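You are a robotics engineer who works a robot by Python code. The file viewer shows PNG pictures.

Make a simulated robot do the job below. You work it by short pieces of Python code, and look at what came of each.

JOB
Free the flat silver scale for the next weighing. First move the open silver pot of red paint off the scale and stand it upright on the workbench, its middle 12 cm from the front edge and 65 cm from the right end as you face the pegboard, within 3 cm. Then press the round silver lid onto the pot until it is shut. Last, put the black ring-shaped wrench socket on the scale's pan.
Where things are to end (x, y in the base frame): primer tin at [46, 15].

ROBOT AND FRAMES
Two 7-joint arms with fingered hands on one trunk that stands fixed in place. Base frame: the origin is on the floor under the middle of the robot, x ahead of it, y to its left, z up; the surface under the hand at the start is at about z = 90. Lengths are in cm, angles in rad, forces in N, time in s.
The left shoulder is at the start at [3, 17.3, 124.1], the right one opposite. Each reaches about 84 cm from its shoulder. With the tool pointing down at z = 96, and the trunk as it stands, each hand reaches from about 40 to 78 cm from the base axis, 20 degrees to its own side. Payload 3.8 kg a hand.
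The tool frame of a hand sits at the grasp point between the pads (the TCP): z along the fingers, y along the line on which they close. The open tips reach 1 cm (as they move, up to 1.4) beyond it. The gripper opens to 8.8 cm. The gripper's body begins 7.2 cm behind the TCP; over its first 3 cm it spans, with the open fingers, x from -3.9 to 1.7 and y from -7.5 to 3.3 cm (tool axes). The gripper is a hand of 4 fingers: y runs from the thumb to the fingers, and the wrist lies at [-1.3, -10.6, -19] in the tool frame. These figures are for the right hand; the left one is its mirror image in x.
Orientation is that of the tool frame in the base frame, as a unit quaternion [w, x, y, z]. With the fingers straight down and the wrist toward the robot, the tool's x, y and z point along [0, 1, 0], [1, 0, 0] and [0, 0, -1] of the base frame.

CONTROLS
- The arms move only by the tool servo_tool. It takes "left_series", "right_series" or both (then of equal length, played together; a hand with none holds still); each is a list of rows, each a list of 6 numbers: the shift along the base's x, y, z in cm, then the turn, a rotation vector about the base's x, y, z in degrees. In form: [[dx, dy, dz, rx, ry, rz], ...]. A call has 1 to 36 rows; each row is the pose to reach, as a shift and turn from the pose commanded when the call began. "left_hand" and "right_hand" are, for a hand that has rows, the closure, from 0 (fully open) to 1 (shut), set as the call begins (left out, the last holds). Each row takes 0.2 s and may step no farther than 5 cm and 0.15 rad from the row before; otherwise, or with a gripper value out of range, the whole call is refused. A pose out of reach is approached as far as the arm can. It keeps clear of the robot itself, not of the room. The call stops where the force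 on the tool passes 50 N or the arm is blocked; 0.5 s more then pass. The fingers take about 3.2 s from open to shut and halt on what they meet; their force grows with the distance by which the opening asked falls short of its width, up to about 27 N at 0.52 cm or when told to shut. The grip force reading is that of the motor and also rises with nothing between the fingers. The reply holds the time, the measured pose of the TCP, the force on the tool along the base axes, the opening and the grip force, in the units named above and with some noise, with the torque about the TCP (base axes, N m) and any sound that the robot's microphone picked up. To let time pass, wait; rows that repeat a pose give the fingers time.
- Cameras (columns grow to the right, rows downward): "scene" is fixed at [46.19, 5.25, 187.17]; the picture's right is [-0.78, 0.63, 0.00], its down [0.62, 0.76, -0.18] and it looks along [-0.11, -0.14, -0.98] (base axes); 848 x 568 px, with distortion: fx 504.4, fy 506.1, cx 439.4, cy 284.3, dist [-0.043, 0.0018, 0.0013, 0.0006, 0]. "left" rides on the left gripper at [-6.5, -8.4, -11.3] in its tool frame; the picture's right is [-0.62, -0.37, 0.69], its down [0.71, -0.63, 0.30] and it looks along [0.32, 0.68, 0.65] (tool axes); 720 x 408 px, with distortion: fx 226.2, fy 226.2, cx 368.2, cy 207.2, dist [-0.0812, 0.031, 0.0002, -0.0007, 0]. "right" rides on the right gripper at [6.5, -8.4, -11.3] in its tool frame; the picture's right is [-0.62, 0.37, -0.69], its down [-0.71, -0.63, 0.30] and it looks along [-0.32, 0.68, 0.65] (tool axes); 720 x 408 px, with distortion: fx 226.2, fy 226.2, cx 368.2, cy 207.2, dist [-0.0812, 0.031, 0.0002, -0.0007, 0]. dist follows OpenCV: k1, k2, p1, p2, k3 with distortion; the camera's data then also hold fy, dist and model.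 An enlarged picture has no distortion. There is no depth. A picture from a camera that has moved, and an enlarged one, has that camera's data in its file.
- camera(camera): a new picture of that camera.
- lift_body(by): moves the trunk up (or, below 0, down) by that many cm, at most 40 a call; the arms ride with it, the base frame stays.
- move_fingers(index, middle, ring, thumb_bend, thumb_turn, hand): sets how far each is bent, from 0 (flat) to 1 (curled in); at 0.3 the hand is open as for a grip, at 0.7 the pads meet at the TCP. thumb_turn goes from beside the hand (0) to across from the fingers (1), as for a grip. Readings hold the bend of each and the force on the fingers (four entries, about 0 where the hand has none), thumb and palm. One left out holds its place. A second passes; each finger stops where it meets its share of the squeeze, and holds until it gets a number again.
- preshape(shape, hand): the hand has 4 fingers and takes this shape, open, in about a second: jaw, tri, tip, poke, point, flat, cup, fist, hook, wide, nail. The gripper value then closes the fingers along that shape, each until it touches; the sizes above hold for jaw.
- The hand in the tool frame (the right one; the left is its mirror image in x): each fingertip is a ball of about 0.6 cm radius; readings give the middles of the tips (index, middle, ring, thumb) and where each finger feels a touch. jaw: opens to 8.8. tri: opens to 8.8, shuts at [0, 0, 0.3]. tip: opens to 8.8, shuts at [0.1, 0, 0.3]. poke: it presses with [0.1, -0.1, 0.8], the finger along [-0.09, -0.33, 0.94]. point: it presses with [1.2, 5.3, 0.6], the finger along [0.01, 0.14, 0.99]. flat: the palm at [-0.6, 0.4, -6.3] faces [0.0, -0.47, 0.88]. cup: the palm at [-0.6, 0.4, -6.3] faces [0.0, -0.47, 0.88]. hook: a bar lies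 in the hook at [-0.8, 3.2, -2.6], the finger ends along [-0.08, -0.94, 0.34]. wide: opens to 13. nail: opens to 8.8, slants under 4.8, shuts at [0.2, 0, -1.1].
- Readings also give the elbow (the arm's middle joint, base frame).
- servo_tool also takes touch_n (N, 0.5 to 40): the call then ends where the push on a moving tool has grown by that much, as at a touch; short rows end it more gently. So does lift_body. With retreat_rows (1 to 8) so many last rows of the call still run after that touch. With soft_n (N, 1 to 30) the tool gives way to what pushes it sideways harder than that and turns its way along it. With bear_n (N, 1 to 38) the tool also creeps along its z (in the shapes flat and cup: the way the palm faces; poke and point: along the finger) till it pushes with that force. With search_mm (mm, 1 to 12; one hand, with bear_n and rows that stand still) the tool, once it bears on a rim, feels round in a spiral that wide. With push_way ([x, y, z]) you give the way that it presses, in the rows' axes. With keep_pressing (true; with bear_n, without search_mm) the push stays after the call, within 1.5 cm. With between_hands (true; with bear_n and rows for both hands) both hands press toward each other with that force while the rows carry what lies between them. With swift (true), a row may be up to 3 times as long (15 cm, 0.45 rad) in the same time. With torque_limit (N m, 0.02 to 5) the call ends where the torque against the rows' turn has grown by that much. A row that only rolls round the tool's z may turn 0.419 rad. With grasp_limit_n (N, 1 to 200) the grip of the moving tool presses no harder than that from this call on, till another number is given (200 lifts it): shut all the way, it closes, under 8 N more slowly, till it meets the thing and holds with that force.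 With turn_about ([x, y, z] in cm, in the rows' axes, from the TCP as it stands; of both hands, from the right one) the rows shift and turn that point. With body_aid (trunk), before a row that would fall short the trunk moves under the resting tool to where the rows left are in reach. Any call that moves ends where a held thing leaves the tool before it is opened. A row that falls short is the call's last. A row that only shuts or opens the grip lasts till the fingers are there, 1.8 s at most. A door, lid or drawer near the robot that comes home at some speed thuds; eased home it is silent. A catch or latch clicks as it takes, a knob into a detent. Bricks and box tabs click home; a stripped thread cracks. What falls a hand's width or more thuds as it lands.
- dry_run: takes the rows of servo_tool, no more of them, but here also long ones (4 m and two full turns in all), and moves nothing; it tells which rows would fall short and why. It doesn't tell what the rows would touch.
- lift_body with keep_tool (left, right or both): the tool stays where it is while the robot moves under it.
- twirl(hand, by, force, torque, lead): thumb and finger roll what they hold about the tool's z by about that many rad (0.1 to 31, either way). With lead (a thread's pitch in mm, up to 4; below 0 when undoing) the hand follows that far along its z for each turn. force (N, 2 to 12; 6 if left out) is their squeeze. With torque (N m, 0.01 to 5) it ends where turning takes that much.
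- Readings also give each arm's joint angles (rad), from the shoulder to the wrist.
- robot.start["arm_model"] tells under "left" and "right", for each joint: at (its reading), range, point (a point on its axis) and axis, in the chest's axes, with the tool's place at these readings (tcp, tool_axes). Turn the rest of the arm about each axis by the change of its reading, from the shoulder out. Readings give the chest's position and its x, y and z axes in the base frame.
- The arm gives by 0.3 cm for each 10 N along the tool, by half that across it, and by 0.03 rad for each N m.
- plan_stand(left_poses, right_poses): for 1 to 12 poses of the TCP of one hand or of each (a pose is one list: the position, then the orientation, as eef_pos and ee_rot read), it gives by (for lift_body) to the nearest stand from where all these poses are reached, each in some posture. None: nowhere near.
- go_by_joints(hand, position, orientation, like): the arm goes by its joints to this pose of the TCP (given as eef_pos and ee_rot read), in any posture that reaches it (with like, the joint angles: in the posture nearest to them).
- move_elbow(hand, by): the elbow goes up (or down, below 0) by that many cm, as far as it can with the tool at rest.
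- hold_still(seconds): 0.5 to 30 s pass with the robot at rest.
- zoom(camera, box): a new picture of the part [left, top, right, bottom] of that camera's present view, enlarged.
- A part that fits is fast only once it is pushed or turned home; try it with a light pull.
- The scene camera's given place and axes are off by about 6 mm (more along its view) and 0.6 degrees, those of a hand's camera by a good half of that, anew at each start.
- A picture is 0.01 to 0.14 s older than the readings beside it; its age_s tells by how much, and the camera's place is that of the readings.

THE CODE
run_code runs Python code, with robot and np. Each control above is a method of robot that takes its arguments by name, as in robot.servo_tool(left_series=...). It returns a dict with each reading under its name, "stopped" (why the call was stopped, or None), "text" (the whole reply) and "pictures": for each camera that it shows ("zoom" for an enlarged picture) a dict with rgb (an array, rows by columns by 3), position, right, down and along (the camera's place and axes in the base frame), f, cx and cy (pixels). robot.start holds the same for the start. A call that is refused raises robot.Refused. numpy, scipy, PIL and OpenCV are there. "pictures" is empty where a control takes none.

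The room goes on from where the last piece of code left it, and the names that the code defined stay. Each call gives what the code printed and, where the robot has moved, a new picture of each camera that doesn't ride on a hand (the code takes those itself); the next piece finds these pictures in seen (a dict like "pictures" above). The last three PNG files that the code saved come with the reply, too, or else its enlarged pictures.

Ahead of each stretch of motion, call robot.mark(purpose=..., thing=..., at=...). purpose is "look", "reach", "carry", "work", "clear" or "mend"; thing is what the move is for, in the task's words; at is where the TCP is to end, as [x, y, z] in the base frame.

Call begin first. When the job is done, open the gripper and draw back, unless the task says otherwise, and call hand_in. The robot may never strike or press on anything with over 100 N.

Request:
begin()

```text
The code runs in /workdir/runs/start0.
time_s: 0.0
left_eef_pos: [57.44, 15.36, 115.73]
left_ee_rot: [-0.001, 0.707, 0.708, 0.0]
left_ft_force: [1.5, -0.5, 0.3]
left_moment: [-0.01, 0.03, 0.01]
left_width: 8.74
left_grasp_force: 0.0
left_shape: jaw
left_bend: [0.3, 0.3, 0.3, 0.3, 0.97]
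left_finger forces: [0.1, 0.0, 0.1, 0.0, 0.0, 0.0]
left_fingertips: [[-0.55, 4.93, 0.18], [0.94, 4.95, 0.31], [2.33, 4.98, 0.06], [0.03, -5.0, 0.05]]
left_joint angles: [-0.583, 0.606, -0.66, 1.758, -0.01, 0.243, 0.026]
left_elbow: [21.41, 16.86, 150.8]
right_eef_pos: [50.88, -30.7, 120.12]
right_ee_rot: [-0.001, 0.707, 0.707, 0.0]
right_ft_force: [-0.1, 0.4, 1.2]
right_moment: [-0.04, -0.01, -0.03]
right_width: 8.75
right_grasp_force: 0.0
right_shape: jaw
right_bend: [0.3, 0.3, 0.3, 0.3, 0.97]
right_finger forces: [0.0, 0.1, 0.0, 0.1, 0.0, 0.0]
right_fingertips: [[0.46, 4.87, 0.21], [-0.93, 4.96, 0.26], [-2.29, 5.08, -0.03], [0.01, -4.99, 0.05]]
right_joint angles: [0.246, 0.223, 0.024, 1.864, -0.396, 0.368, -0.023]
right_elbow: [13.51, -30.0, 151.95]
trunk travel left (down, up): [-24.8, 34.2]
chest position: [0.07, -0.02, 123.96]
chest axes: [[1.0, 0.0, -0.0003], [0.0, 1.0, 0.0001], [0.0003, -0.0001, 1.0]]
at 0 s; pictures: scene
```

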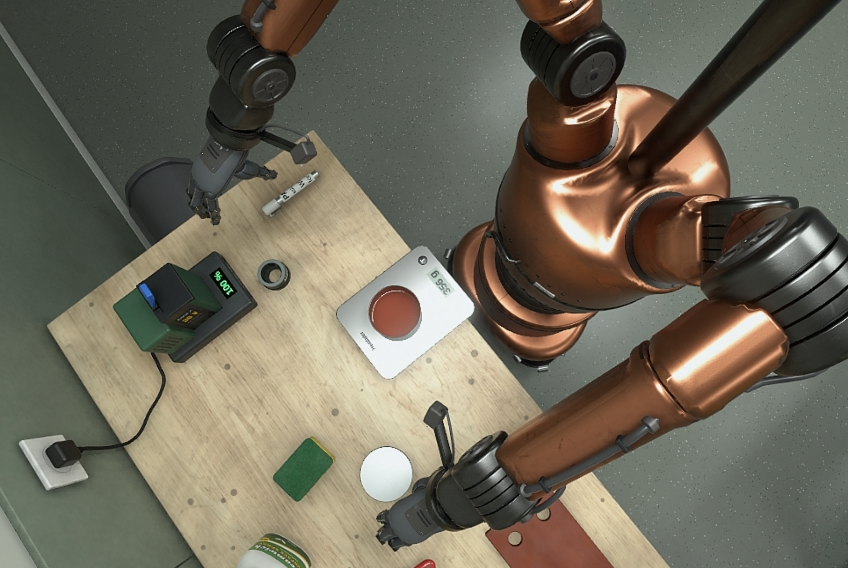

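```python
from PIL import Image
import cv2
print(robot.start.keys())
print(robot.start['arm_model'])
def save(p,name,scale=1):
    im=Image.fromarray(p['rgb'])
    if scale!=1: im=im.resize((int(im.width*scale),int(im.height*scale)),Image.LANCZOS)
    im.save(name)
S0=robot.start['pictures']['scene']
print({k:v for k,v in S0.items() if k!='rgb'})
z1=robot.zoom(camera='scene',box=[320,230,490,390])['pictures']['zoom']
print({k:v for k,v in z1.items() if k!='rgb'}, z1['rgb'].shape)
L0=robot.camera(camera='left')['pictures']['left']
R0=robot.camera(camera='right')['pictures']['right']
print({k:v for k,v in L0.items() if k!='rgb'})
save(z1,'z1.png');save(L0,'L0.png',2);save(R0,'R0.png',2)
```

```text
dict_keys(['stopped', 'text', 'time_s', 'left_eef_pos', 'left_ee_rot', 'left_ft_force', 'left_moment', 'left_width', 'left_grasp_force', 'left_shape', 'left_bend', 'left_finger forces', 'left_fingertips', 'left_joint angles', 'left_elbow', 'right_eef_pos', 'right_ee_rot', 'right_ft_force', 'right_moment', 'right_width', 'right_grasp_force', 'right_shape', 'right_bend', 'right_finger forces', 'right_fingertips', 'right_joint angles', 'right_elbow', 'trunk travel left (down, up)', 'chest position', 'chest axes', 'pictures', 'arm_model'])
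{'left': {'at': [-0.58294, 0.60598, -0.66061, 1.75824, -0.01065, 0.2419, 0.02548], 'range': [[-2.25147, 2.25147], [-1.46608, 2.05949], [-2.56563, 2.56563], [0.03491, 2.56563], [-2.86234, 2.86234], [-2.00713, 2.00713], [-3.00197, 3.00197]], 'point': [[2.97, 11.93, -14.83], [2.97, 17.35, 0.03], [7.56, 17.23, 8.53], [21.41, 16.91, 26.7], [31.04, 16.8, 23.45], [46.74, 16.68, 10.68], [50.95, 16.68, 5.09]], 'axis': [[-0.0003, 0.343, 0.9394], [0.5506, 0.7842, -0.2862], [-0.4753, 0.0127, -0.8798], [0.0137, 0.9999, 0.007], [-0.7757, 0.0062, 0.631], [0.0204, 0.9997, 0.0153], [-0.602, 0.0001, 0.7985]], 'slides': [False, False, False, False, False, False, False], 'tcp': [57.33, 15.41, -8.3], 'tool_axes': [[0.0001, 1.0, -0.0001], [1.0, -0.0001, 0.0002], [0.0002, -0.0001, -1.0]]}, 'right': {'at': [0.24627, 0.2227, 0.02513, 1.86454, -0.39567, 0.36809, -0.02251], 'range': [[-2.25147, 2.25147], [-1.46608, 2.05949], [-2.56563, 2.56563], [0.03491, 2.56563], [-2.86234, 2.86234], [-2.00713, 2.00713], [-3.00197, 3.00197]], 'point': [[2.97, -11.92, -14.83], [2.97, -17.34, 0.03], [5.04, -21.06, 8.71], [13.24, -30.19, 27.98], [23.03, -31.7, 25.71], [40.21, -31.87, 15.02], [44.43, -31.87, 9.43]], 'axis': [[0.0003, 0.3428, -0.9394], [0.2438, 0.911, 0.3326], [0.214, -0.385, 0.8978], [0.22, 0.9144, 0.3397], [0.849, -0.008, -0.5284], [0.0178, 0.9998, 0.0135], [0.6021, 0.0, -0.7985]], 'slides': [False, False, False, False, False, False, False], 'tcp': [50.81, -30.6, -3.96], 'tool_axes': [[-0.0001, 1.0, 0.0], [1.0, 0.0001, 0.0003], [0.0003, 0.0, -1.0]]}}
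{'position': array([ 46.19,   5.25, 187.17]), 'right': array([-0.775,  0.632,  0.   ]), 'down': array([ 0.6216,  0.7623, -0.1803]), 'along': array([-0.1139, -0.1397, -0.9836]), 'f': 504.4, 'cx': 439.4, 'cy': 284.3, 'fy': 506.1, 'dist': array([-0.043 ,  0.0018,  0.0013,  0.0006,  0.    ]), 'model': 'radial', 'age_s': 0.094}
{'position': array([ 46.19,   5.25, 187.17]), 'right': array([-0.775,  0.632,  0.   ]), 'down': array([ 0.6216,  0.7623, -0.1803]), 'along': array([-0.1139, -0.1397, -0.9836]), 'f': 1801.2, 'cx': 547.5, 'cy': 194.1, 'age_s': 0.094} (572, 848, 3)
{'position': array([ 48.96,   8.78, 126.94]), 'right': array([-0.3697, -0.6192, -0.6927]), 'down': array([-0.6298,  0.7152, -0.3032]), 'along': array([ 0.6831,  0.3242, -0.6544]), 'f': 226.2, 'cx': 368.2, 'cy': 207.2, 'fy': 226.2, 'dist': array([-0.0812,  0.031 ,  0.0002, -0.0007,  0.    ]), 'model': 'radial', 'age_s': 0.082}
at 0 s; pictures: z1.png, L0.png, R0.png
```

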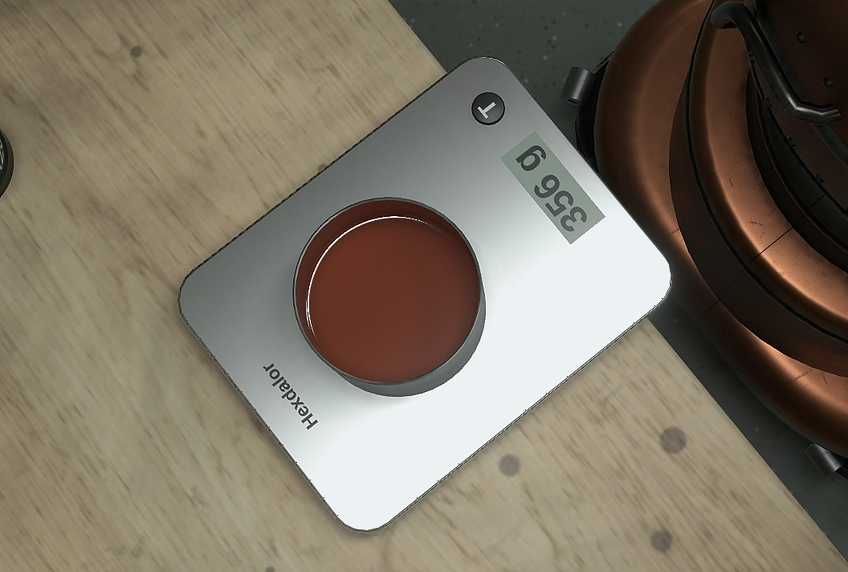

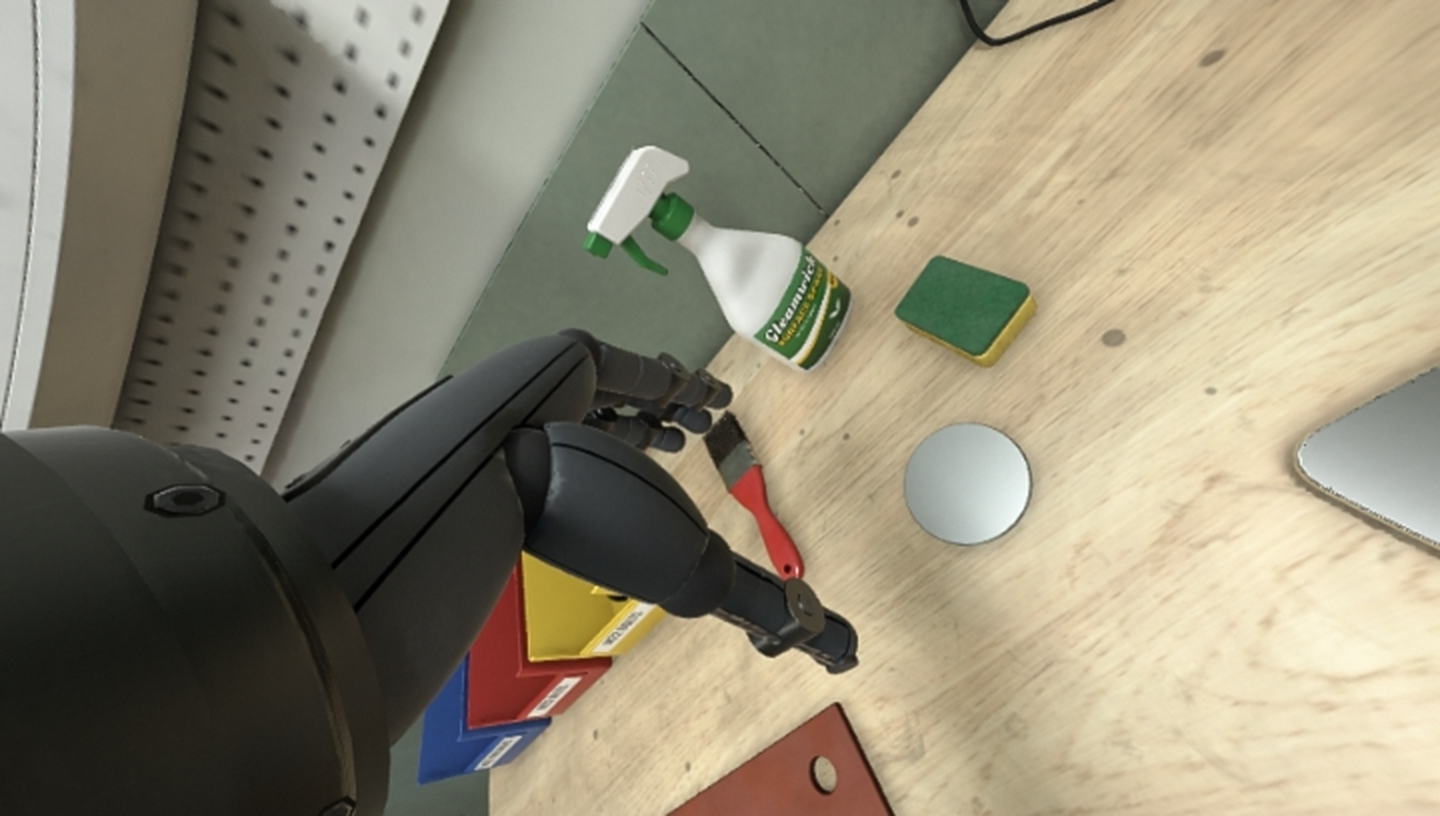

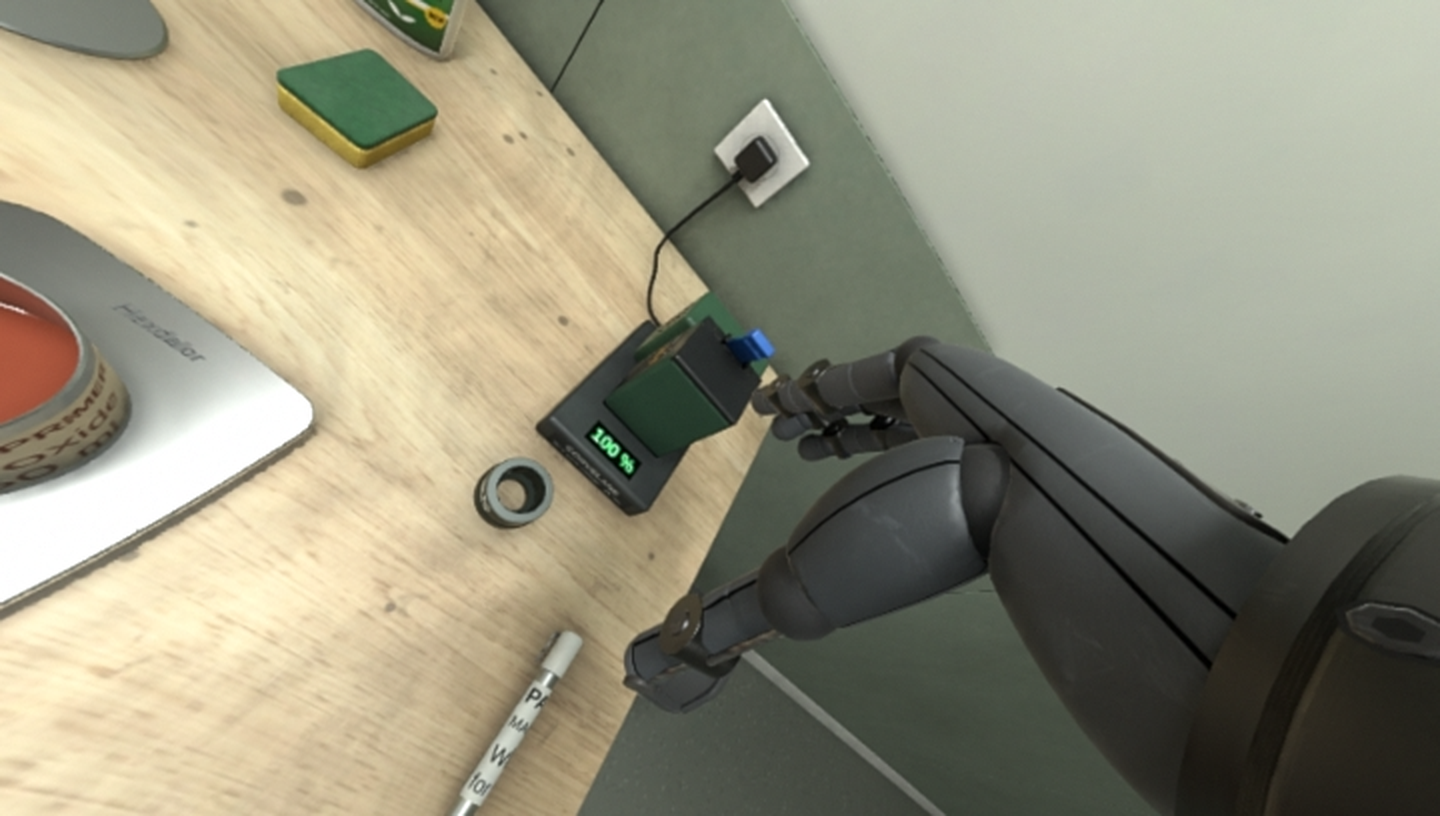

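```python
def ray(p,uv):
    uv=np.array(uv,float)
    f=p['f'];fy=p.get('fy',f)
    if 'dist' in p and p['dist'] is not None:
        K=np.array([[f,0,p['cx']],[0,fy,p['cy']],[0,0,1]])
        n=cv2.undistortPointsIter(uv.reshape(1,1,2),K,np.array(p['dist'],float),None,None,(cv2.TERM_CRITERIA_COUNT|cv2.TERM_CRITERIA_EPS,100,1e-9)).ravel()
    else:
        n=np.array([(uv[0]-p['cx'])/f,(uv[1]-p['cy'])/fy])
    d=n[0]*np.array(p['right'])+n[1]*np.array(p['down'])+np.array(p['along'])
    return np.array(p['position'],float),d/np.linalg.norm(d)
def onz(p,uv,z):
    o,d=ray(p,uv);return o+d*(z-o[2])/d[2]
def proj(p,X):
    X=np.atleast_2d(np.array(X,float))-np.array(p['position'])
    c=np.stack([X@np.array(p['right']),X@np.array(p['down']),X@np.array(p['along'])],1)
    x=c[:,0]/c[:,2];y=c[:,1]/c[:,2]
    f=p['f'];fy=p.get('fy',f)
    if 'dist' in p and p['dist'] is not None:
        k1,k2,p1,p2,k3=p['dist'];r2=x*x+y*y
        k=1+k1*r2+k2*r2**2+k3*r2**3
        x,y=x*k+2*p1*x*y+p2*(r2+2*x*x),y*k+p1*(r2+2*y*y)+2*p2*x*y
    return np.stack([x*f+p['cx'],y*fy+p['cy']],1)
def tri(obs):
    A=np.zeros((3,3));b=np.zeros(3);rs=[]
    for p,uv in obs:
        o,d=ray(p,uv);M=np.eye(3)-np.outer(d,d);A+=M;b+=M@o;rs.append((o,M))
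    X=np.linalg.solve(A,b)
    return X,[float(np.linalg.norm(M@(X-o))) for o,M in rs]
np.set_printoptions(precision=2,suppress=True)
def zoom(cam,box,name=None):
    z=robot.zoom(camera=cam,box=box)['pictures']['zoom']
    if name: save(z,name)
    return z
print(tri([(S0,(335,412)),(L0,(1113/2,338/2)),(R0,(293/2,197/2))]))
print(tri([(S0,(227,394)),(L0,(1212/2,58/2)),(R0,(563/2,320/2))]))
for n,uv in dict(c1=(313,130),c2=(47,326),e=(668,567),lid=(386,473),sock=(273,274),pot=(395,311)).items(): print(n,onz(S0,uv,90))
zl=zoom('scene',[340,435,440,510],'zl.png')
zlL=zoom('left',[430,195,540,285],'zlL.png')
zlR=zoom('right',[0,0,110,62],'zlR.png')
```

```text
(array([64.06, -1.63, 90.42]), [1.4077680718380496, 0.7557893623096789, 0.7767565003618698])
(array([ 77.09, -20.24,  88.65]), [3.6565841580261247, 2.9011459859402757, 0.9388966981090583])
c1 [ 34.76 -50.63  90.  ]
c2 [100.55 -51.35  90.  ]
e [35.62 57.74 90.  ]
lid [64.83 12.52 90.  ]
sock [ 59.12 -30.95  90.  ]
pot [44.93 -9.93 90.  ]
at 0 s; pictures: zl.png, zlL.png, zlR.png
```

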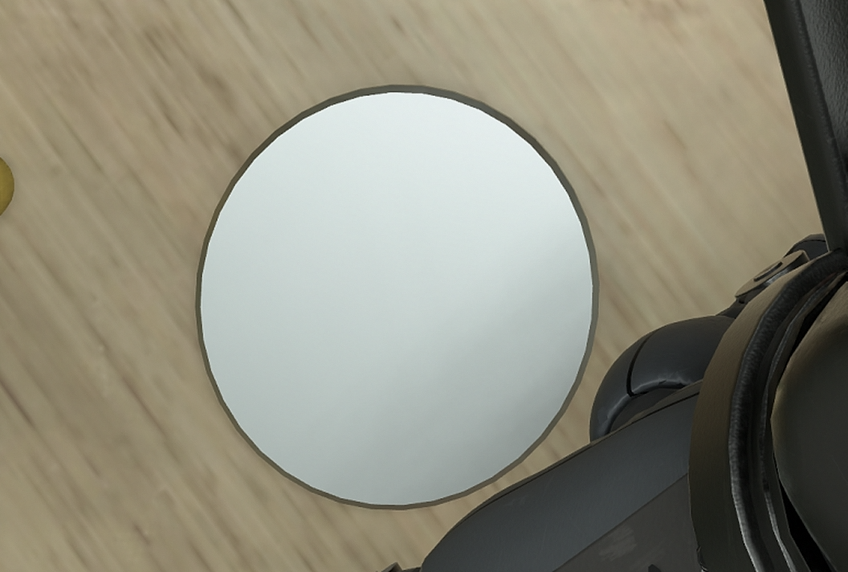

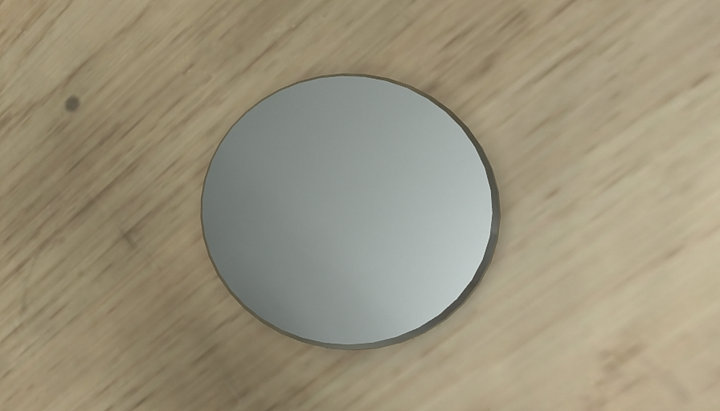

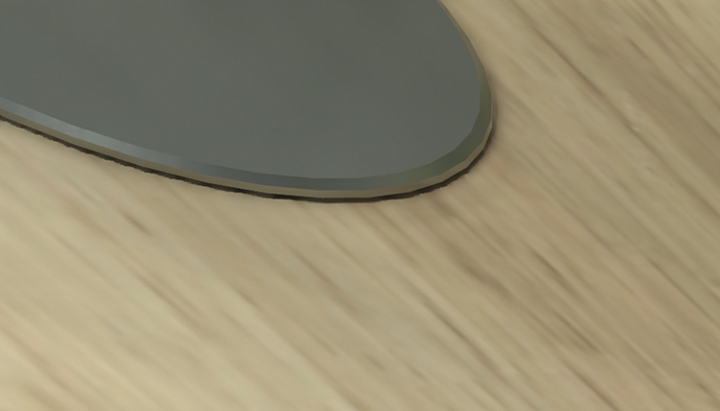

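```python
def ortho(p,z,x0,x1,y0,y1,s=10):
    xs=np.arange(x1,x0,-1/s);ys=np.arange(y1,y0,-1/s)
    Y,X=np.meshgrid(ys,xs)
    P=np.stack([X.ravel(),Y.ravel(),np.full(X.size,z)],1)
    uv=proj(p,P).astype(np.float32)
    c=(P-p['position'])@p['along']; n=np.linalg.norm(P-p['position'],axis=1)
    uv[(c/n)<0.42]=-10
    return cv2.remap(p['rgb'],uv[:,0].reshape(X.shape),uv[:,1].reshape(X.shape),cv2.INTER_CUBIC)
for n,p in dict(S=S0,L=L0,R=R0).items():
    Image.fromarray(ortho(p,90,25,105,-55,45)).save(f'o{n}.png')
```

```text
at 0 s; pictures: oS.png, oL.png, oR.png
```

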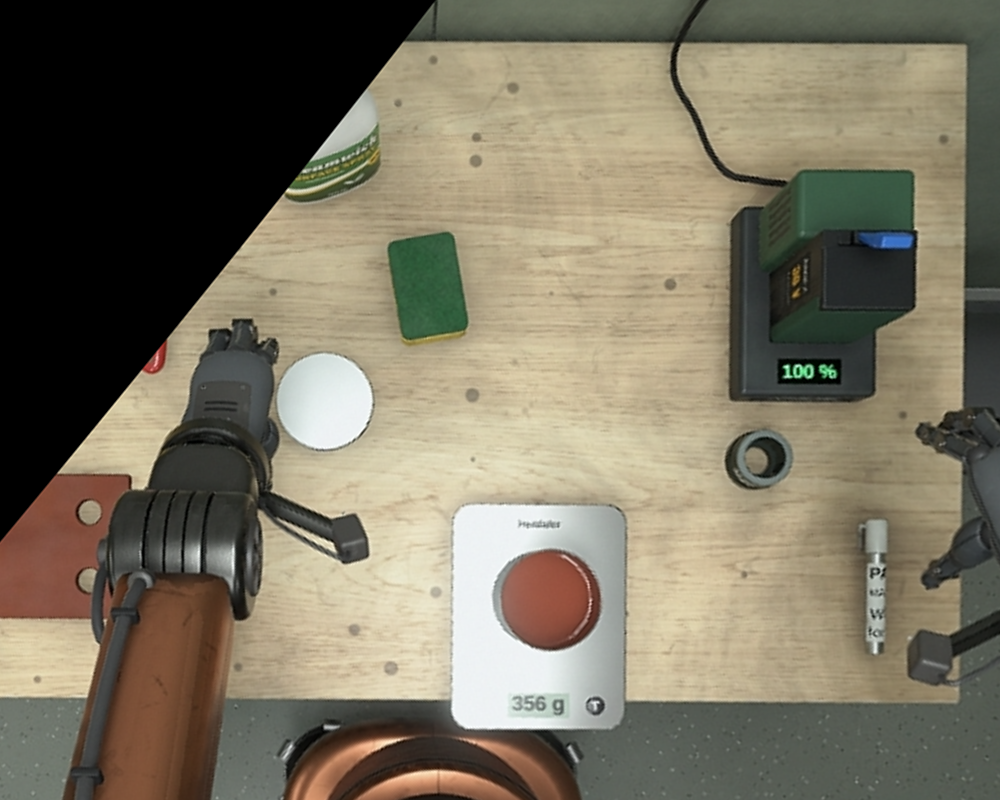

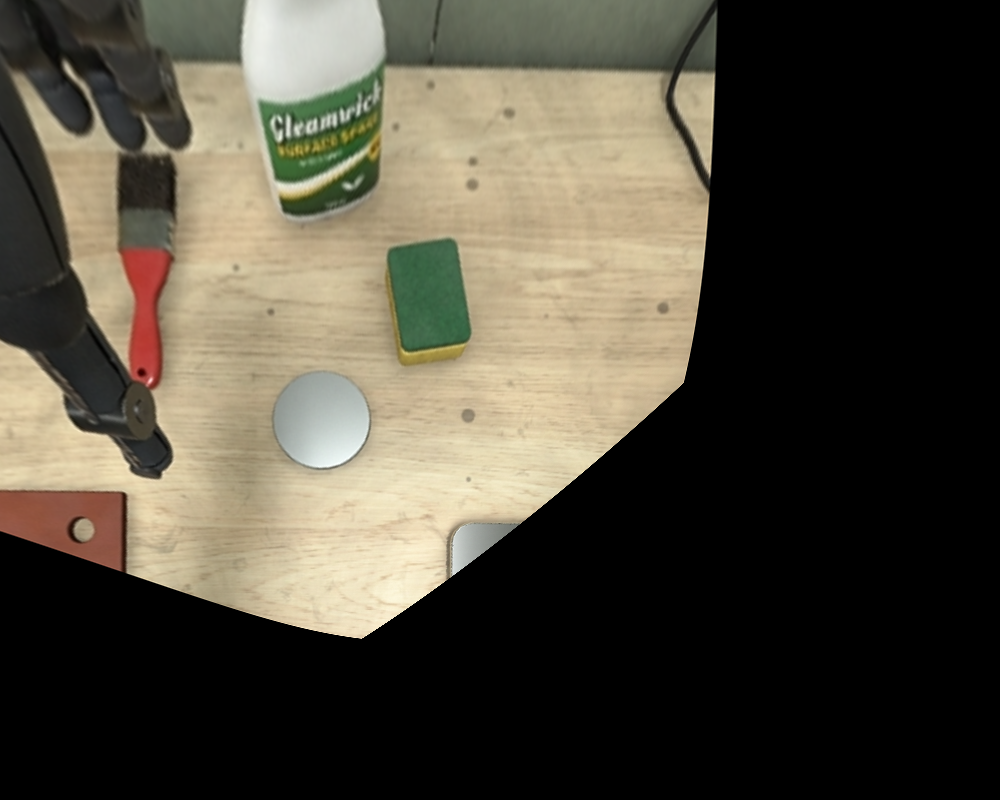

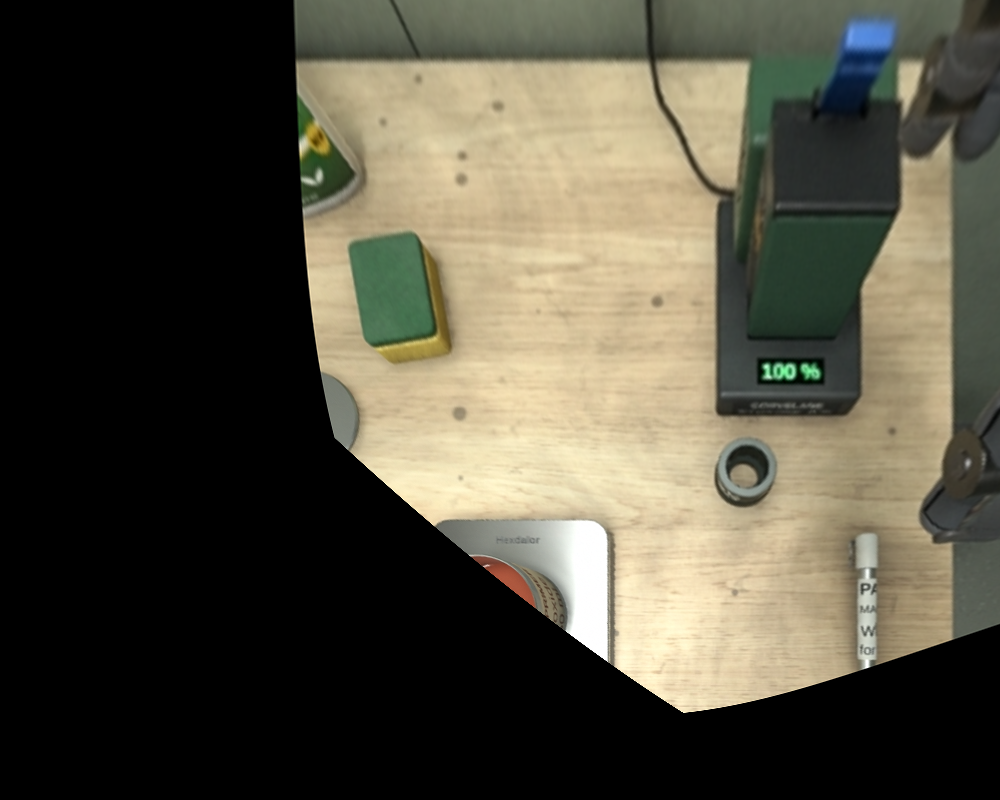

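```python
zpR=zoom('right',[0,120,110,260],'zpR.png')
zp=zoom('scene',[355,280,445,350],'zp.png')
zsR=zoom('right',[220,220,300,272],'zsR.png')
for z in (zpR,zp,zsR,zlR): print(z['rgb'].shape,{k:v for k,v in z.items() if k!='rgb'})
```

```text
(411, 720, 3) {'position': array([ 42.49, -24.  , 131.36]), 'right': array([ 0.37, -0.62,  0.69]), 'down': array([-0.63, -0.71, -0.3 ]), 'along': array([ 0.68, -0.32, -0.65]), 'f': 631.5, 'cx': 1079.1, 'cy': 256.2, 'age_s': 0.091}
(572, 848, 3) {'position': array([ 46.19,   5.25, 187.17]), 'right': array([-0.78,  0.63,  0.  ]), 'down': array([ 0.62,  0.76, -0.18]), 'along': array([-0.11, -0.14, -0.98]), 'f': 4128.7, 'cx': 746.9, 'cy': 35.2, 'age_s': 0.094}
(411, 720, 3) {'position': array([ 42.49, -24.  , 131.36]), 'right': array([ 0.37, -0.62,  0.69]), 'down': array([-0.63, -0.71, -0.3 ]), 'along': array([ 0.68, -0.32, -0.65]), 'f': 1717.6, 'cx': 1202.8, 'cy': -97.7, 'age_s': 0.091}
(411, 720, 3) {'position': array([ 42.49, -24.  , 131.36]), 'right': array([ 0.37, -0.62,  0.69]), 'down': array([-0.63, -0.71, -0.3 ]), 'along': array([ 0.68, -0.32, -0.65]), 'f': 1309.0, 'cx': 2161.2, 'cy': 1230.2, 'age_s': 0.091}
at 0 s; pictures: zpR.png, zp.png, zsR.png
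```

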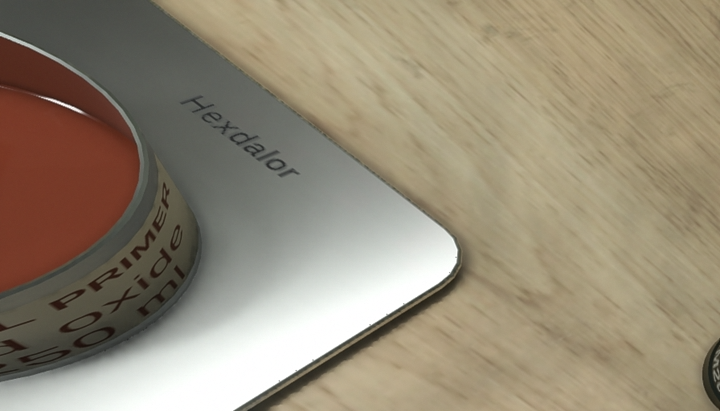

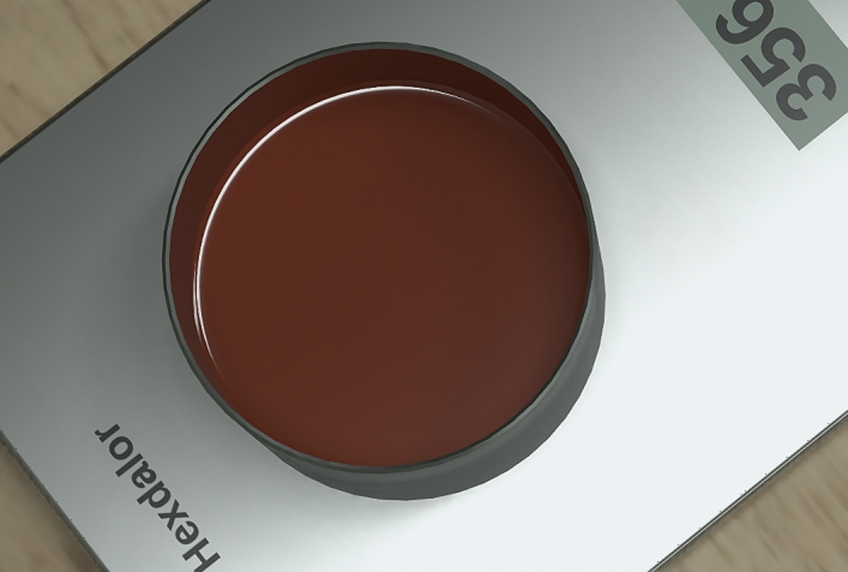

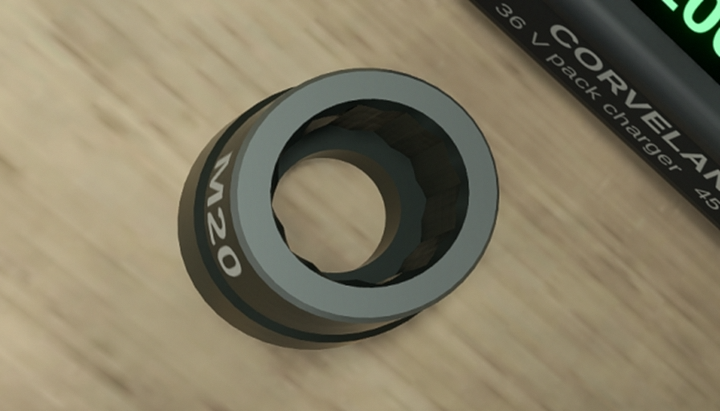

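```python
from scipy.spatial.transform import Rotation as Rot
from scipy.optimize import least_squares
kn=dict(S=dict(A=(472,395),B=(670,284),C=(476,161),D=(476,137),E=(513,88),F=(433,60),G=(398,103),H=(273,292),I=(473,459),J=(903,414),K=(744,574)),
L=dict(A=(468,415),B=(663,308),C=(472,185),D=(473,161),E=(509,113),F=(431,85),G=(396,127),H=(271,312),I=(468,479)),
R=dict(A=(459,413),B=(657,301),C=(461,179),D=(462,156),E=(497,106),F=(418,79),G=(383,121),I=(460,478),J=(892,431),K=(735,593)))
P0=dict(S=S0,L=L0,R=R0);obs=[]
for c in kn:
    o=ortho(P0[c],90,25,105,-55,45).astype(float).mean(2)
    for k,(u,v) in kn[c].items():
        r=11 if k in 'ABCE' else 8
        w=o[v-r:v+r+1,u-r:u+r+1];bg=np.median(np.r_[w[0],w[-1],w[:,0],w[:,-1]])
        d=np.clip(bg-w-0.45*(bg-w.min()),0,None)
        yy,xx=np.mgrid[-r:r+1,-r:r+1]
        uu=u+(d*xx).sum()/d.sum();vv=v+(d*yy).sum()/d.sum()
        obs.append((c,k,proj(P0[c],[105-vv/10,45-uu/10,90])[0]))
def corr(p,e):
    # e: shift (cam axes, cm), rotvec (cam axes, deg)
    q=dict(p);A=np.stack([p['right'],p['down'],p['along']],1)
    q['position']=np.array(p['position'])+A@e[:3]
    B=A@Rot.from_rotvec(np.radians(e[3:6])).as_matrix()
    q['right'],q['down'],q['along']=B.T
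    return q
names=sorted({k for _,k,_ in obs})
def res(x):
    E=dict(S=x[0:6],L=x[6:12],R=x[12:18]);zt=x[18];pts=x[19:].reshape(-1,2)
    C={c:corr(P0[c],E[c]) for c in E}
    r=[]
    for c,k,uv in obs: r+=list((proj(C[c],[*pts[names.index(k)],zt])[0]-uv)/0.4)
    r+=list(E['S']/[.35,.35,.6,.35,.35,.35])+list(E['L']/.2)+list(E['R']/.2)+[(zt-90)/.5]
    c1=onz(C['S'],(313.5,130),zt)
    r+=[(c1[0]-34)/.4,(c1[1]+50)/.4]
    return np.array(r)
x0=np.r_[np.zeros(18),90,np.array([onz(S0,[o[2] for o in obs if o[0]=='S' and o[1]==k][0],90)[:2] for k in names]).ravel()]
s=least_squares(res,x0);x=s.x
sd=np.sqrt(np.diag(np.linalg.inv(s.jac.T@s.jac)))
print(x[:6],x[6:12],x[12:18],x[18],s.cost,len(s.fun)); print(sd[:21])
ES,EL,ER,ZT=x[:6].copy(),x[6:12].copy(),x[12:18].copy(),x[18]
KN=dict(zip(names,x[19:].reshape(-1,2)));print(KN)
Sc=corr(S0,ES)
for n,uv in dict(c1=(313.5,130),c2=(47,326),e=(668,567),lid=(386,473)).items(): print(n,onz(Sc,uv,ZT))
```

```text
[ 0.36 -0.15  0.38  0.32  0.66 -0.24] [-0.25 -0.07 -0.01 -0.09 -0.04 -0.36] [ 0.03  0.08  0.34 -0.22  0.2   0.08] 90.37927882652315 12.290890481499666 81
[0.29 0.28 0.36 0.17 0.18 0.14 0.17 0.16 0.15 0.14 0.15 0.14 0.16 0.15
 0.14 0.12 0.16 0.13 0.26 0.19 0.16]
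{'A': array([63.71, -1.67]), 'B': array([ 74.58, -21.16]), 'C': array([86.73, -1.97]), 'D': array([89.05, -2.04]), 'E': array([93.93, -5.6 ]), 'F': array([96.63,  2.24]), 'G': array([92.37,  5.71]), 'H': array([73.85, 18.04]), 'I': array([57.32, -1.76]), 'J': array([ 61.79, -44.28]), 'K': array([ 45.98, -28.75])}
c1 [ 33.22 -49.78  90.38]
c2 [ 98.13 -49.93  90.38]
e [33.89 57.88 90.38]
lid [62.98 12.87 90.38]
at 0 s; pictures: none, as the robot has not moved
```

```python
def circ(c,r,n=360):
    t=np.linspace(0,2*np.pi,n,endpoint=False)
    return np.array(c)+np.stack([r*np.cos(t),r*np.sin(t),0*t],1)
def fitc(P):
    P=np.array(P)[:,:2]
    s=least_squares(lambda x:np.linalg.norm(P-x[:2],axis=1)-x[2],[*P.mean(0),4],loss='soft_l1',f_scale=0.05)
    return s.x,float(np.std(s.fun))
def fit3(views,x0):
    def f(x):
        r=[]
        for p,pts in views:
            for uv in pts: r.append(np.linalg.norm(onz(p,uv,x[2])[:2]-x[:2])-x[3])
        return r
    s=least_squares(f,x0,loss='soft_l1',f_scale=0.05);return s.x,float(np.std(s.fun))
zpc=corr(zp,ES);zpRc=corr(zpR,ER);zlc=corr(zl,ES);zlLc=corr(zlL,EL);zlRc=corr(zlR,ER);zsRc=corr(zsR,ER)
rimS=[(378,42),(163,258),(594,250),(378,473),(225,106),(530,104),(226,409),(530,408)]
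rimR=[(0,31),(60,54),(110,94),(137,128),(147,165),(140,205),(110,243),(60,275),(0,299)]
print('rim',fit3([(zpc,rimS),(zpRc,rimR)],[43,-8,97,4.7]))
botS=[(400,500),(605,300),(550,437),(330,487),(480,484)]
botR=[(200,245),(190,285),(150,322),(80,357),(0,380)]
print('bot',fit3([(zpc,botS),(zpRc,botR)],[43,-8,92,4.7]))
lidS=[(398,92),(201,300),(594,295),(398,506),(259,150),(535,150),(260,447),(535,446)]
lidL=[(345,76),(203,210),(492,213),(350,344)]
print('lid top',fit3([(zlc,lidS),(zlLc,lidL)],[63,13,91,4.7]))
lidSo=[(398,85),(195,300),(599,295),(398,510)]
lidLo=[(345,73),(201,210),(500,213),(350,349)]
print('lid out',fit3([(zlc,lidSo),(zlLc,lidLo)],[63,13,91,4.7]))
zs=zoom('scene',[245,252,305,296],'zs.png');zsc=corr(zs,ES)
zl2=zoom('right',[35,12,95,42],'zl2.png')
zl3=zoom('left',[480,225,540,275],'zl3.png')
z1c=corr(z1,ES)
print('H of text',tri([(zpc,(199,540)),(zpRc,(199,96))]),tri([(zpc,(107,424)),(zpRc,(299,173))]))
for uv in [(485,47),(682,283),(362,541),(170,298)]: print(onz(z1c,uv,92.3))
```

```text
rim (array([43.64, -8.07, 99.5 ,  4.59]), 0.03554022736082158)
bot (array([43.63, -8.02, 92.01,  4.62]), 0.022712827701154324)
lid top (array([63.07, 13.01, 90.4 ,  4.76]), 0.056544437480625674)
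lid out (array([63.07, 12.97, 90.26,  4.9 ]), 0.052971719313904216)
H of text (array([50.77, -6.54, 93.07]), [0.1316849308363106, 0.13168493083631982]) (array([ 50.86, -10.09,  92.11]), [0.1571405173908344, 0.15714051739084037])
[ 31.15 -16.27  92.3 ]
[31.11  0.36 92.3 ]
[52.51  0.27 92.3 ]
[ 52.62 -16.02  92.3 ]
at 0 s; pictures: zs.png, zl2.png, zl3.png
```

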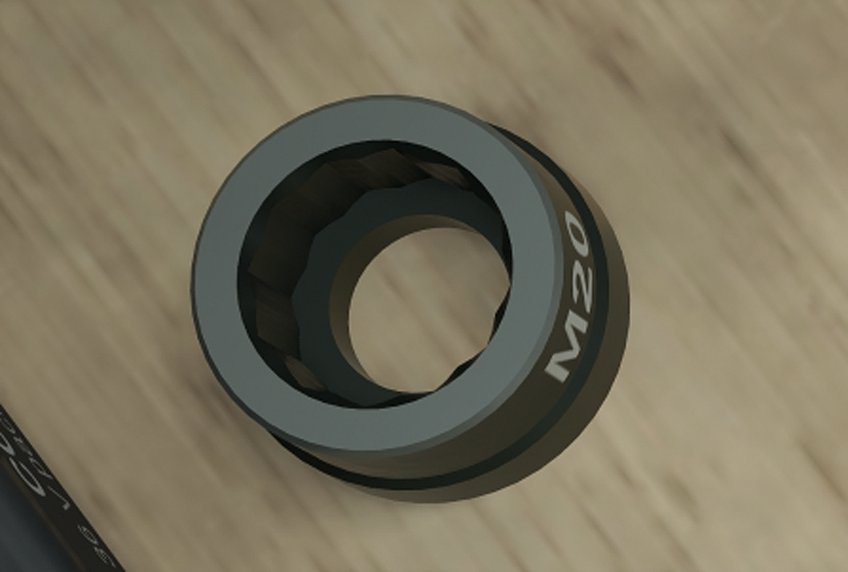

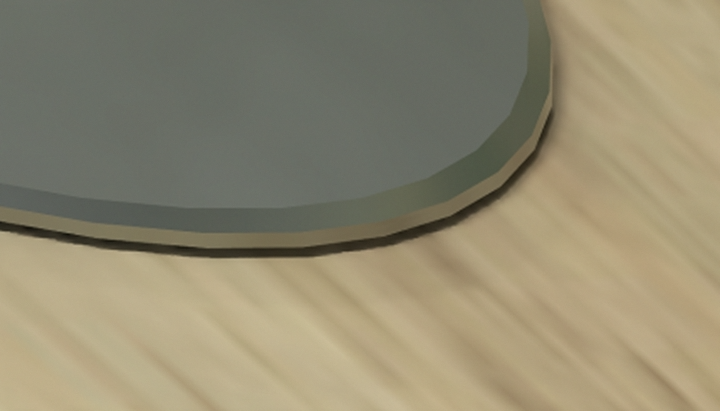

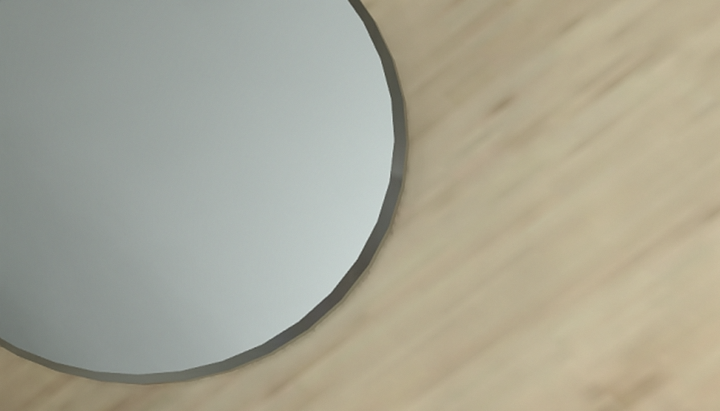

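```python
zl2c=corr(zl2,ER)
c=np.array([63.07,13,91]);d=zl2c['position']-c;d[2]=0;d/=np.linalg.norm(d)
for r,z in [(4.72,91.2),(4.87,91.2),(4.87,91.0),(4.87,90.4),(4.5,90.4)]:
    print(r,z,proj(zl2c,[*(c+d*r)[:2],z]))
top=[(0,183),(90,199),(190,208),(285,207),(365,198),(430,178),(478,149),(510,114),(527,72),(528,28)]
mid=[(0,207),(100,224),(203,233),(298,231),(380,221),(447,200),(498,170),(532,133),(551,90),(551,42)]
low=[(0,221),(100,237),(205,247),(302,247),(384,237),(450,215),(501,185),(535,148),(552,105)]
drk=[(0,230),(100,247),(205,257),(310,256),(390,246),(455,224),(505,195),(540,155)]
for n,pts in dict(top=top,mid=mid,low=low,drk=drk).items():
    for z in (90.4,91.0,91.6):
        print(n,z,fitc([onz(zl2c,uv,z) for uv in pts]))
print('lid top',fit3([(zlc,lidS),(zlLc,lidL),(zl2c,top)],[63,13,91,4.7]))
sS=[(385,97),(194,285),(555,265),(360,450),(255,145),(505,140),(245,405),(495,395)]
sR=[(360,71),(497,195),(237,195),(375,317)]
print('sock top',fit3([(zsc,sS),(zsRc,sR)],[57,-29,94,2.5]))
print('sock bot',fitc([onz(zsc,uv,90.4) for uv in [(630,310),(435,503),(575,440),(595,200),(380,497)]]),fitc([onz(zsRc,uv,90.4) for uv in [(178,225),(305,350),(215,310),(200,150),(360,340)]]))
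```

```text
4.72 91.2 [[-67.41 130.15]]
4.87 91.2 [[-62.99 143.02]]
4.87 91.0 [[-57.47 159.09]]
4.87 90.4 [[-41.22 206.4 ]]
4.5 90.4 [[-51.94 175.21]]
top 90.4 (array([63.22, 13.23,  4.73]), 0.004524359054512559)
top 91.0 (array([62.91, 12.68,  4.66]), 0.004457710751583635)
top 91.6 (array([62.61, 12.13,  4.59]), 0.0043910625797115195)
mid 90.4 (array([63.11, 13.21,  4.97]), 0.005122952810312136)
mid 91.0 (array([62.81, 12.66,  4.9 ]), 0.0050474861792033955)
mid 91.6 (array([62.51, 12.11,  4.83]), 0.004972019731884906)
low 90.4 (array([63.04, 12.93,  4.86]), 0.005281828920857539)
low 91.0 (array([62.74, 12.39,  4.79]), 0.0052040202435767536)
low 91.6 (array([62.44, 11.84,  4.72]), 0.005126211852180529)
drk 90.4 (array([62.98, 12.81,  4.85]), 0.003630365495566061)
drk 91.0 (array([62.68, 12.26,  4.77]), 0.0035768867166815536)
drk 91.6 (array([62.39, 11.72,  4.7 ]), 0.003523408033153807)
lid top (array([63.02, 12.99, 90.72,  4.74]), 0.047339064533566746)
sock top (array([ 57.25, -29.63,  93.04,   2.64]), 0.04555424613980269)
sock bot (array([ 57.2 , -29.43,   2.86]), 0.001904697817970943) (array([ 57.22, -29.63,   2.89]), 0.01642533422614491)
at 0 s; pictures: none, as the robot has not moved
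```

```python
from scipy.ndimage import map_coordinates, gaussian_filter
CN=dict(S='scene',L='left',R='right')
def zoom_at(cam,pfull,X,w=None):
    H,W=pfull['rgb'].shape[:2]
    w=w or W/6; h=w*H/W
    u,v=proj(pfull,X)[0]
    l=min(max(u-w/2,0),W-w);t=min(max(v-h/2,0),H-h)
    return zoom(cam,[int(l),int(t),int(l+w),int(t+h)])
def knot_uv(pc,xy,z,R=1.3,s=40):
    o=ortho(pc,z,xy[0]-R,xy[0]+R,xy[1]-R,xy[1]+R,s).astype(float)
    g=gaussian_filter(o.mean(2),2)
    val=g>5
    bg=np.median(g[val]);n=g.shape[0]//2
    mn=g[n-16:n+16,n-16:n+16].min()
    m=((g<(bg+mn)/2)&val).astype(np.uint8)
    k,lab,st,ce=cv2.connectedComponentsWithStats(m)
    i=1+np.argmax(st[1:,4]/(1+(np.linalg.norm(ce[1:]-n,axis=1)/15)**2))
    X=[xy[0]+R-ce[i][1]/s,xy[1]+R-ce[i][0]/s,z]
    return proj(pc,X)[0],st[i,4]/s/s,o
E0=dict(S=ES,L=EL,R=ER);obs2=[];tiles={}
for c,k,_ in obs:
    z=zoom_at(CN[c],corr(P0[c],E0[c]),[*KN[k],ZT])
    uv,a,o=knot_uv(corr(z,E0[c]),KN[k],ZT)
    obs2.append((c,k,z,uv));tiles.setdefault(c,[]).append(o[:100,:100])
    print(c,k,round(a,2),onz(corr(z,E0[c]),uv,ZT)[:2]-KN[k])
rows=[np.hstack(t+[np.zeros_like(t[0])]*(11-len(t))) for t in tiles.values()]
Image.fromarray(np.vstack(rows).astype(np.uint8)).save('kn.png')
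```

```text
S A 1.42 [0.   0.07]
S B 0.99 [0.03 0.06]
S C 1.12 [0.01 0.09]
S D 0.62 [-0.   0.1]
S E 0.98 [-0.02  0.1 ]
S F 0.52 [-0.01  0.12]
S G 0.42 [0.03 0.09]
S H 0.38 [-0.03  0.11]
S I 0.17 [0.02 0.1 ]
S J 0.48 [-0.02  0.14]
S K 0.33 [0.02 0.15]
L A 1.39 [-0.08  0.  ]
L B 0.99 [-0.11  0.07]
L C 1.12 [-0.12  0.01]
L D 0.62 [-0.14  0.01]
L E 0.99 [-0.18  0.03]
L F 0.51 [-0.17  0.01]
L G 0.4 [-0.08 -0.02]
L H 0.37 [-0.08 -0.02]
L I 0.17 [-0.05  0.02]
R A 1.41 [-0.02 -0.05]
R B 1.0 [ 0.06 -0.11]
R C 1.12 [ 0.03 -0.06]
R D 0.62 [ 0.02 -0.06]
R E 0.98 [ 0.03 -0.06]
R F 0.51 [ 0.01 -0.06]
R G 0.4 [ 0.05 -0.08]
R I 0.17 [-0.01 -0.03]
R J 0.48 [-0.01 -0.11]
R K 0.34 [-0.05 -0.01]
at 0 s; pictures: kn.png
```

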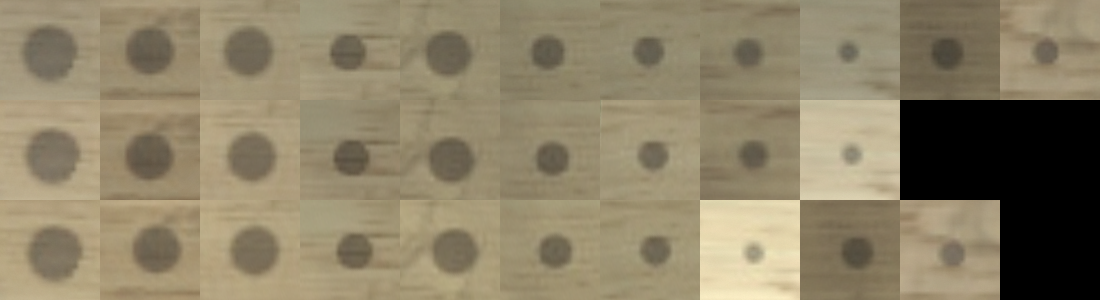

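```python
def res(x):
    E=dict(S=x[0:6],L=x[6:12],R=x[12:18]);zt=x[18];pts=x[19:].reshape(-1,2)
    r=[]
    for c,k,z,uv in obs2: r+=list((onz(corr(z,E[c]),uv+.5,zt)[:2]-pts[names.index(k)])/0.015)
    r+=list(E['S']/[.35,.35,.6,.35,.35,.35])+list(E['L']/.22)+list(E['R']/.22)+[(zt-90)/.5]
    c1=onz(corr(S0,E['S']),(314,130.5),zt)
    r+=[(c1[0]-34)/.5,(c1[1]+50)/.5]
    return np.array(r)
s=least_squares(res,x);x=s.x
sd=np.sqrt(np.diag(np.linalg.inv(s.jac.T@s.jac)))
print(x[:6],x[6:12],x[12:18],x[18],s.cost,len(s.fun)); print(sd[:21]);print(np.abs(s.fun[:60]).max()*.015)
ES,EL,ER,ZT=x[:6].copy(),x[6:12].copy(),x[12:18].copy(),x[18]
KN=dict(zip(names,x[19:].reshape(-1,2)));print(KN)
def edge_pts(pc,c,r,dr=0.3,n=96,sign=0,ang=(0,360),sig=1.0):
    g=gaussian_filter(pc['rgb'].astype(float).mean(2),sig);H,W=g.shape;out=[]
    rs=np.linspace(r-dr,r+dr,121)
    for t in np.radians(np.linspace(*ang,n,endpoint=False)):
        P=np.array(c)+np.outer(rs,[np.cos(t),np.sin(t),0]);uv=proj(pc,P)
        if uv.min()<2 or uv[:,0].max()>W-3 or uv[:,1].max()>H-3: continue
        v=map_coordinates(g,[uv[:,1]-.5,uv[:,0]-.5],order=3,prefilter=False);d=np.gradient(v)
        i=np.argmax(np.abs(d) if sign==0 else sign*d)
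        if 2<i<118: out.append(uv[i])
    return out
zlc=corr(zl,ES);zlLc=corr(zlL,EL);zl2c=corr(zl2,ER);zlRc=corr(zlR,ER)
c0,_=fit3([(zlc,lidS),(zlLc,lidL),(zl2c,top)],[63,13,91,4.7]);print(c0)
eS=edge_pts(zlc,c0[:3],c0[3],.15,sign=-1);eL=edge_pts(zlLc,c0[:3],c0[3],.15,sign=-1)
print(fit3([(zlc,eS),(zlLc,eL)],c0),fit3([(zlc,eS),(zl2c,top*5)],c0),fit3([(zlLc,eL),(zl2c,top*5)],c0))
```

```text
[ 0.43 -0.3   0.42  0.28  0.57 -0.16] [-0.36 -0.06 -0.04  0.03 -0.   -0.46] [-0.01  0.13  0.45 -0.15  0.13  0.2 ] 90.41650048905184 13.087510592823838 81
[0.23 0.21 0.36 0.12 0.14 0.14 0.16 0.16 0.15 0.11 0.08 0.1  0.16 0.15
 0.15 0.1  0.09 0.1  0.26 0.19 0.16]
0.009561062361143513
{'A': array([63.72, -1.72]), 'B': array([ 74.61, -21.24]), 'C': array([86.76, -2.03]), 'D': array([89.07, -2.1 ]), 'E': array([93.94, -5.67]), 'F': array([96.65,  2.18]), 'G': array([92.44,  5.64]), 'H': array([73.86, 18.  ]), 'I': array([57.35, -1.78]), 'J': array([ 61.74, -44.26]), 'K': array([ 45.97, -28.7 ])}
[63.   12.86 90.91  4.72]
(array([63.03, 12.87, 90.82,  4.72]), 0.005360632183394795) (array([63.01, 12.86, 90.91,  4.71]), 0.005227829672606366) (array([63.  , 12.85, 90.9 ,  4.71]), 0.006408427171724629)
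at 0 s; pictures: none, as the robot has not moved
```

```python
LID=np.array([63.01,12.86])
for n,pts in dict(top=top,mid=mid,low=low,drk=drk).items():
    s=least_squares(lambda x:[np.linalg.norm(onz(zl2c,uv,x[0])[:2]-LID)-x[1] for uv in pts],[91,4.7]);print(n,s.x,s.x[0]-ZT)
zpc=corr(zp,ES);zpRc=corr(zpR,ER);zsRc=corr(zsR,ER);zsc=corr(zs,ES)
print('rim',fit3([(zpc,rimS),(zpRc,rimR)],[43,-8,97,4.7]))
print('bot',fit3([(zpc,botS),(zpRc,botR)],[43,-8,92,4.7]))
pS=[(400,81),(192,285),(255,140),(520,120)]
s=least_squares(lambda x:[np.linalg.norm(onz(zpc,uv,x[0])[:2]-[43.63,-8.1])-4.45 for uv in pS],[96]);print('paint',s.x)
print('sock top',fit3([(zsc,sS),(zsRc,sR)],[57,-29,94,2.5]))
q0=[0,0.7071,0.7071,0]
print(robot.plan_stand(left_poses=[[43.6,-8.1,97]+q0,[46,15,95]+q0,[63,13,91]+q0,[46,15,104]+q0,[43.6,-8.1,106]+q0]))
print(robot.plan_stand(right_poses=[[57.2,-29.6,92]+q0,[44,-8,94]+q0]))
print(robot.dry_run(left_series=[[-13.8,-23.5,-8,0,0,0],[-13.8,-23.5,-19,0,0,0],[-11.4,0,-17,0,0,0],[-11.4,0,-21,0,0,0]])['text'])
```

```text
top [90.9   4.71] 0.48731372426343
mid [90.76  4.86] 0.33965250873366415
low [90.56  4.86] 0.14455349222704683
drk [90.45  4.89] 0.03715737753407211
rim (array([43.65, -8.16, 99.74,  4.58]), 0.03285290129438402)
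bot (array([43.65, -8.11, 92.41,  4.61]), 0.022872583257886974)
paint [95.98]
sock top (array([ 57.15, -29.56,  93.54,   2.62]), 0.020355959890584824)
{'stopped': None, 'text': 'by: -10.0', 'by': -10.0, 'pictures': {}}
{'stopped': None, 'text': 'by: 0.0', 'by': 0.0, 'pictures': {}}
every row is in reach
left fingertips at the last pose, as now bent (base frame): [[50.9, 14.9, 94.6], [51.0, 16.3, 94.5], [51.0, 17.7, 94.8], [41.0, 15.4, 94.7]]
at 0 s; pictures: scene
```

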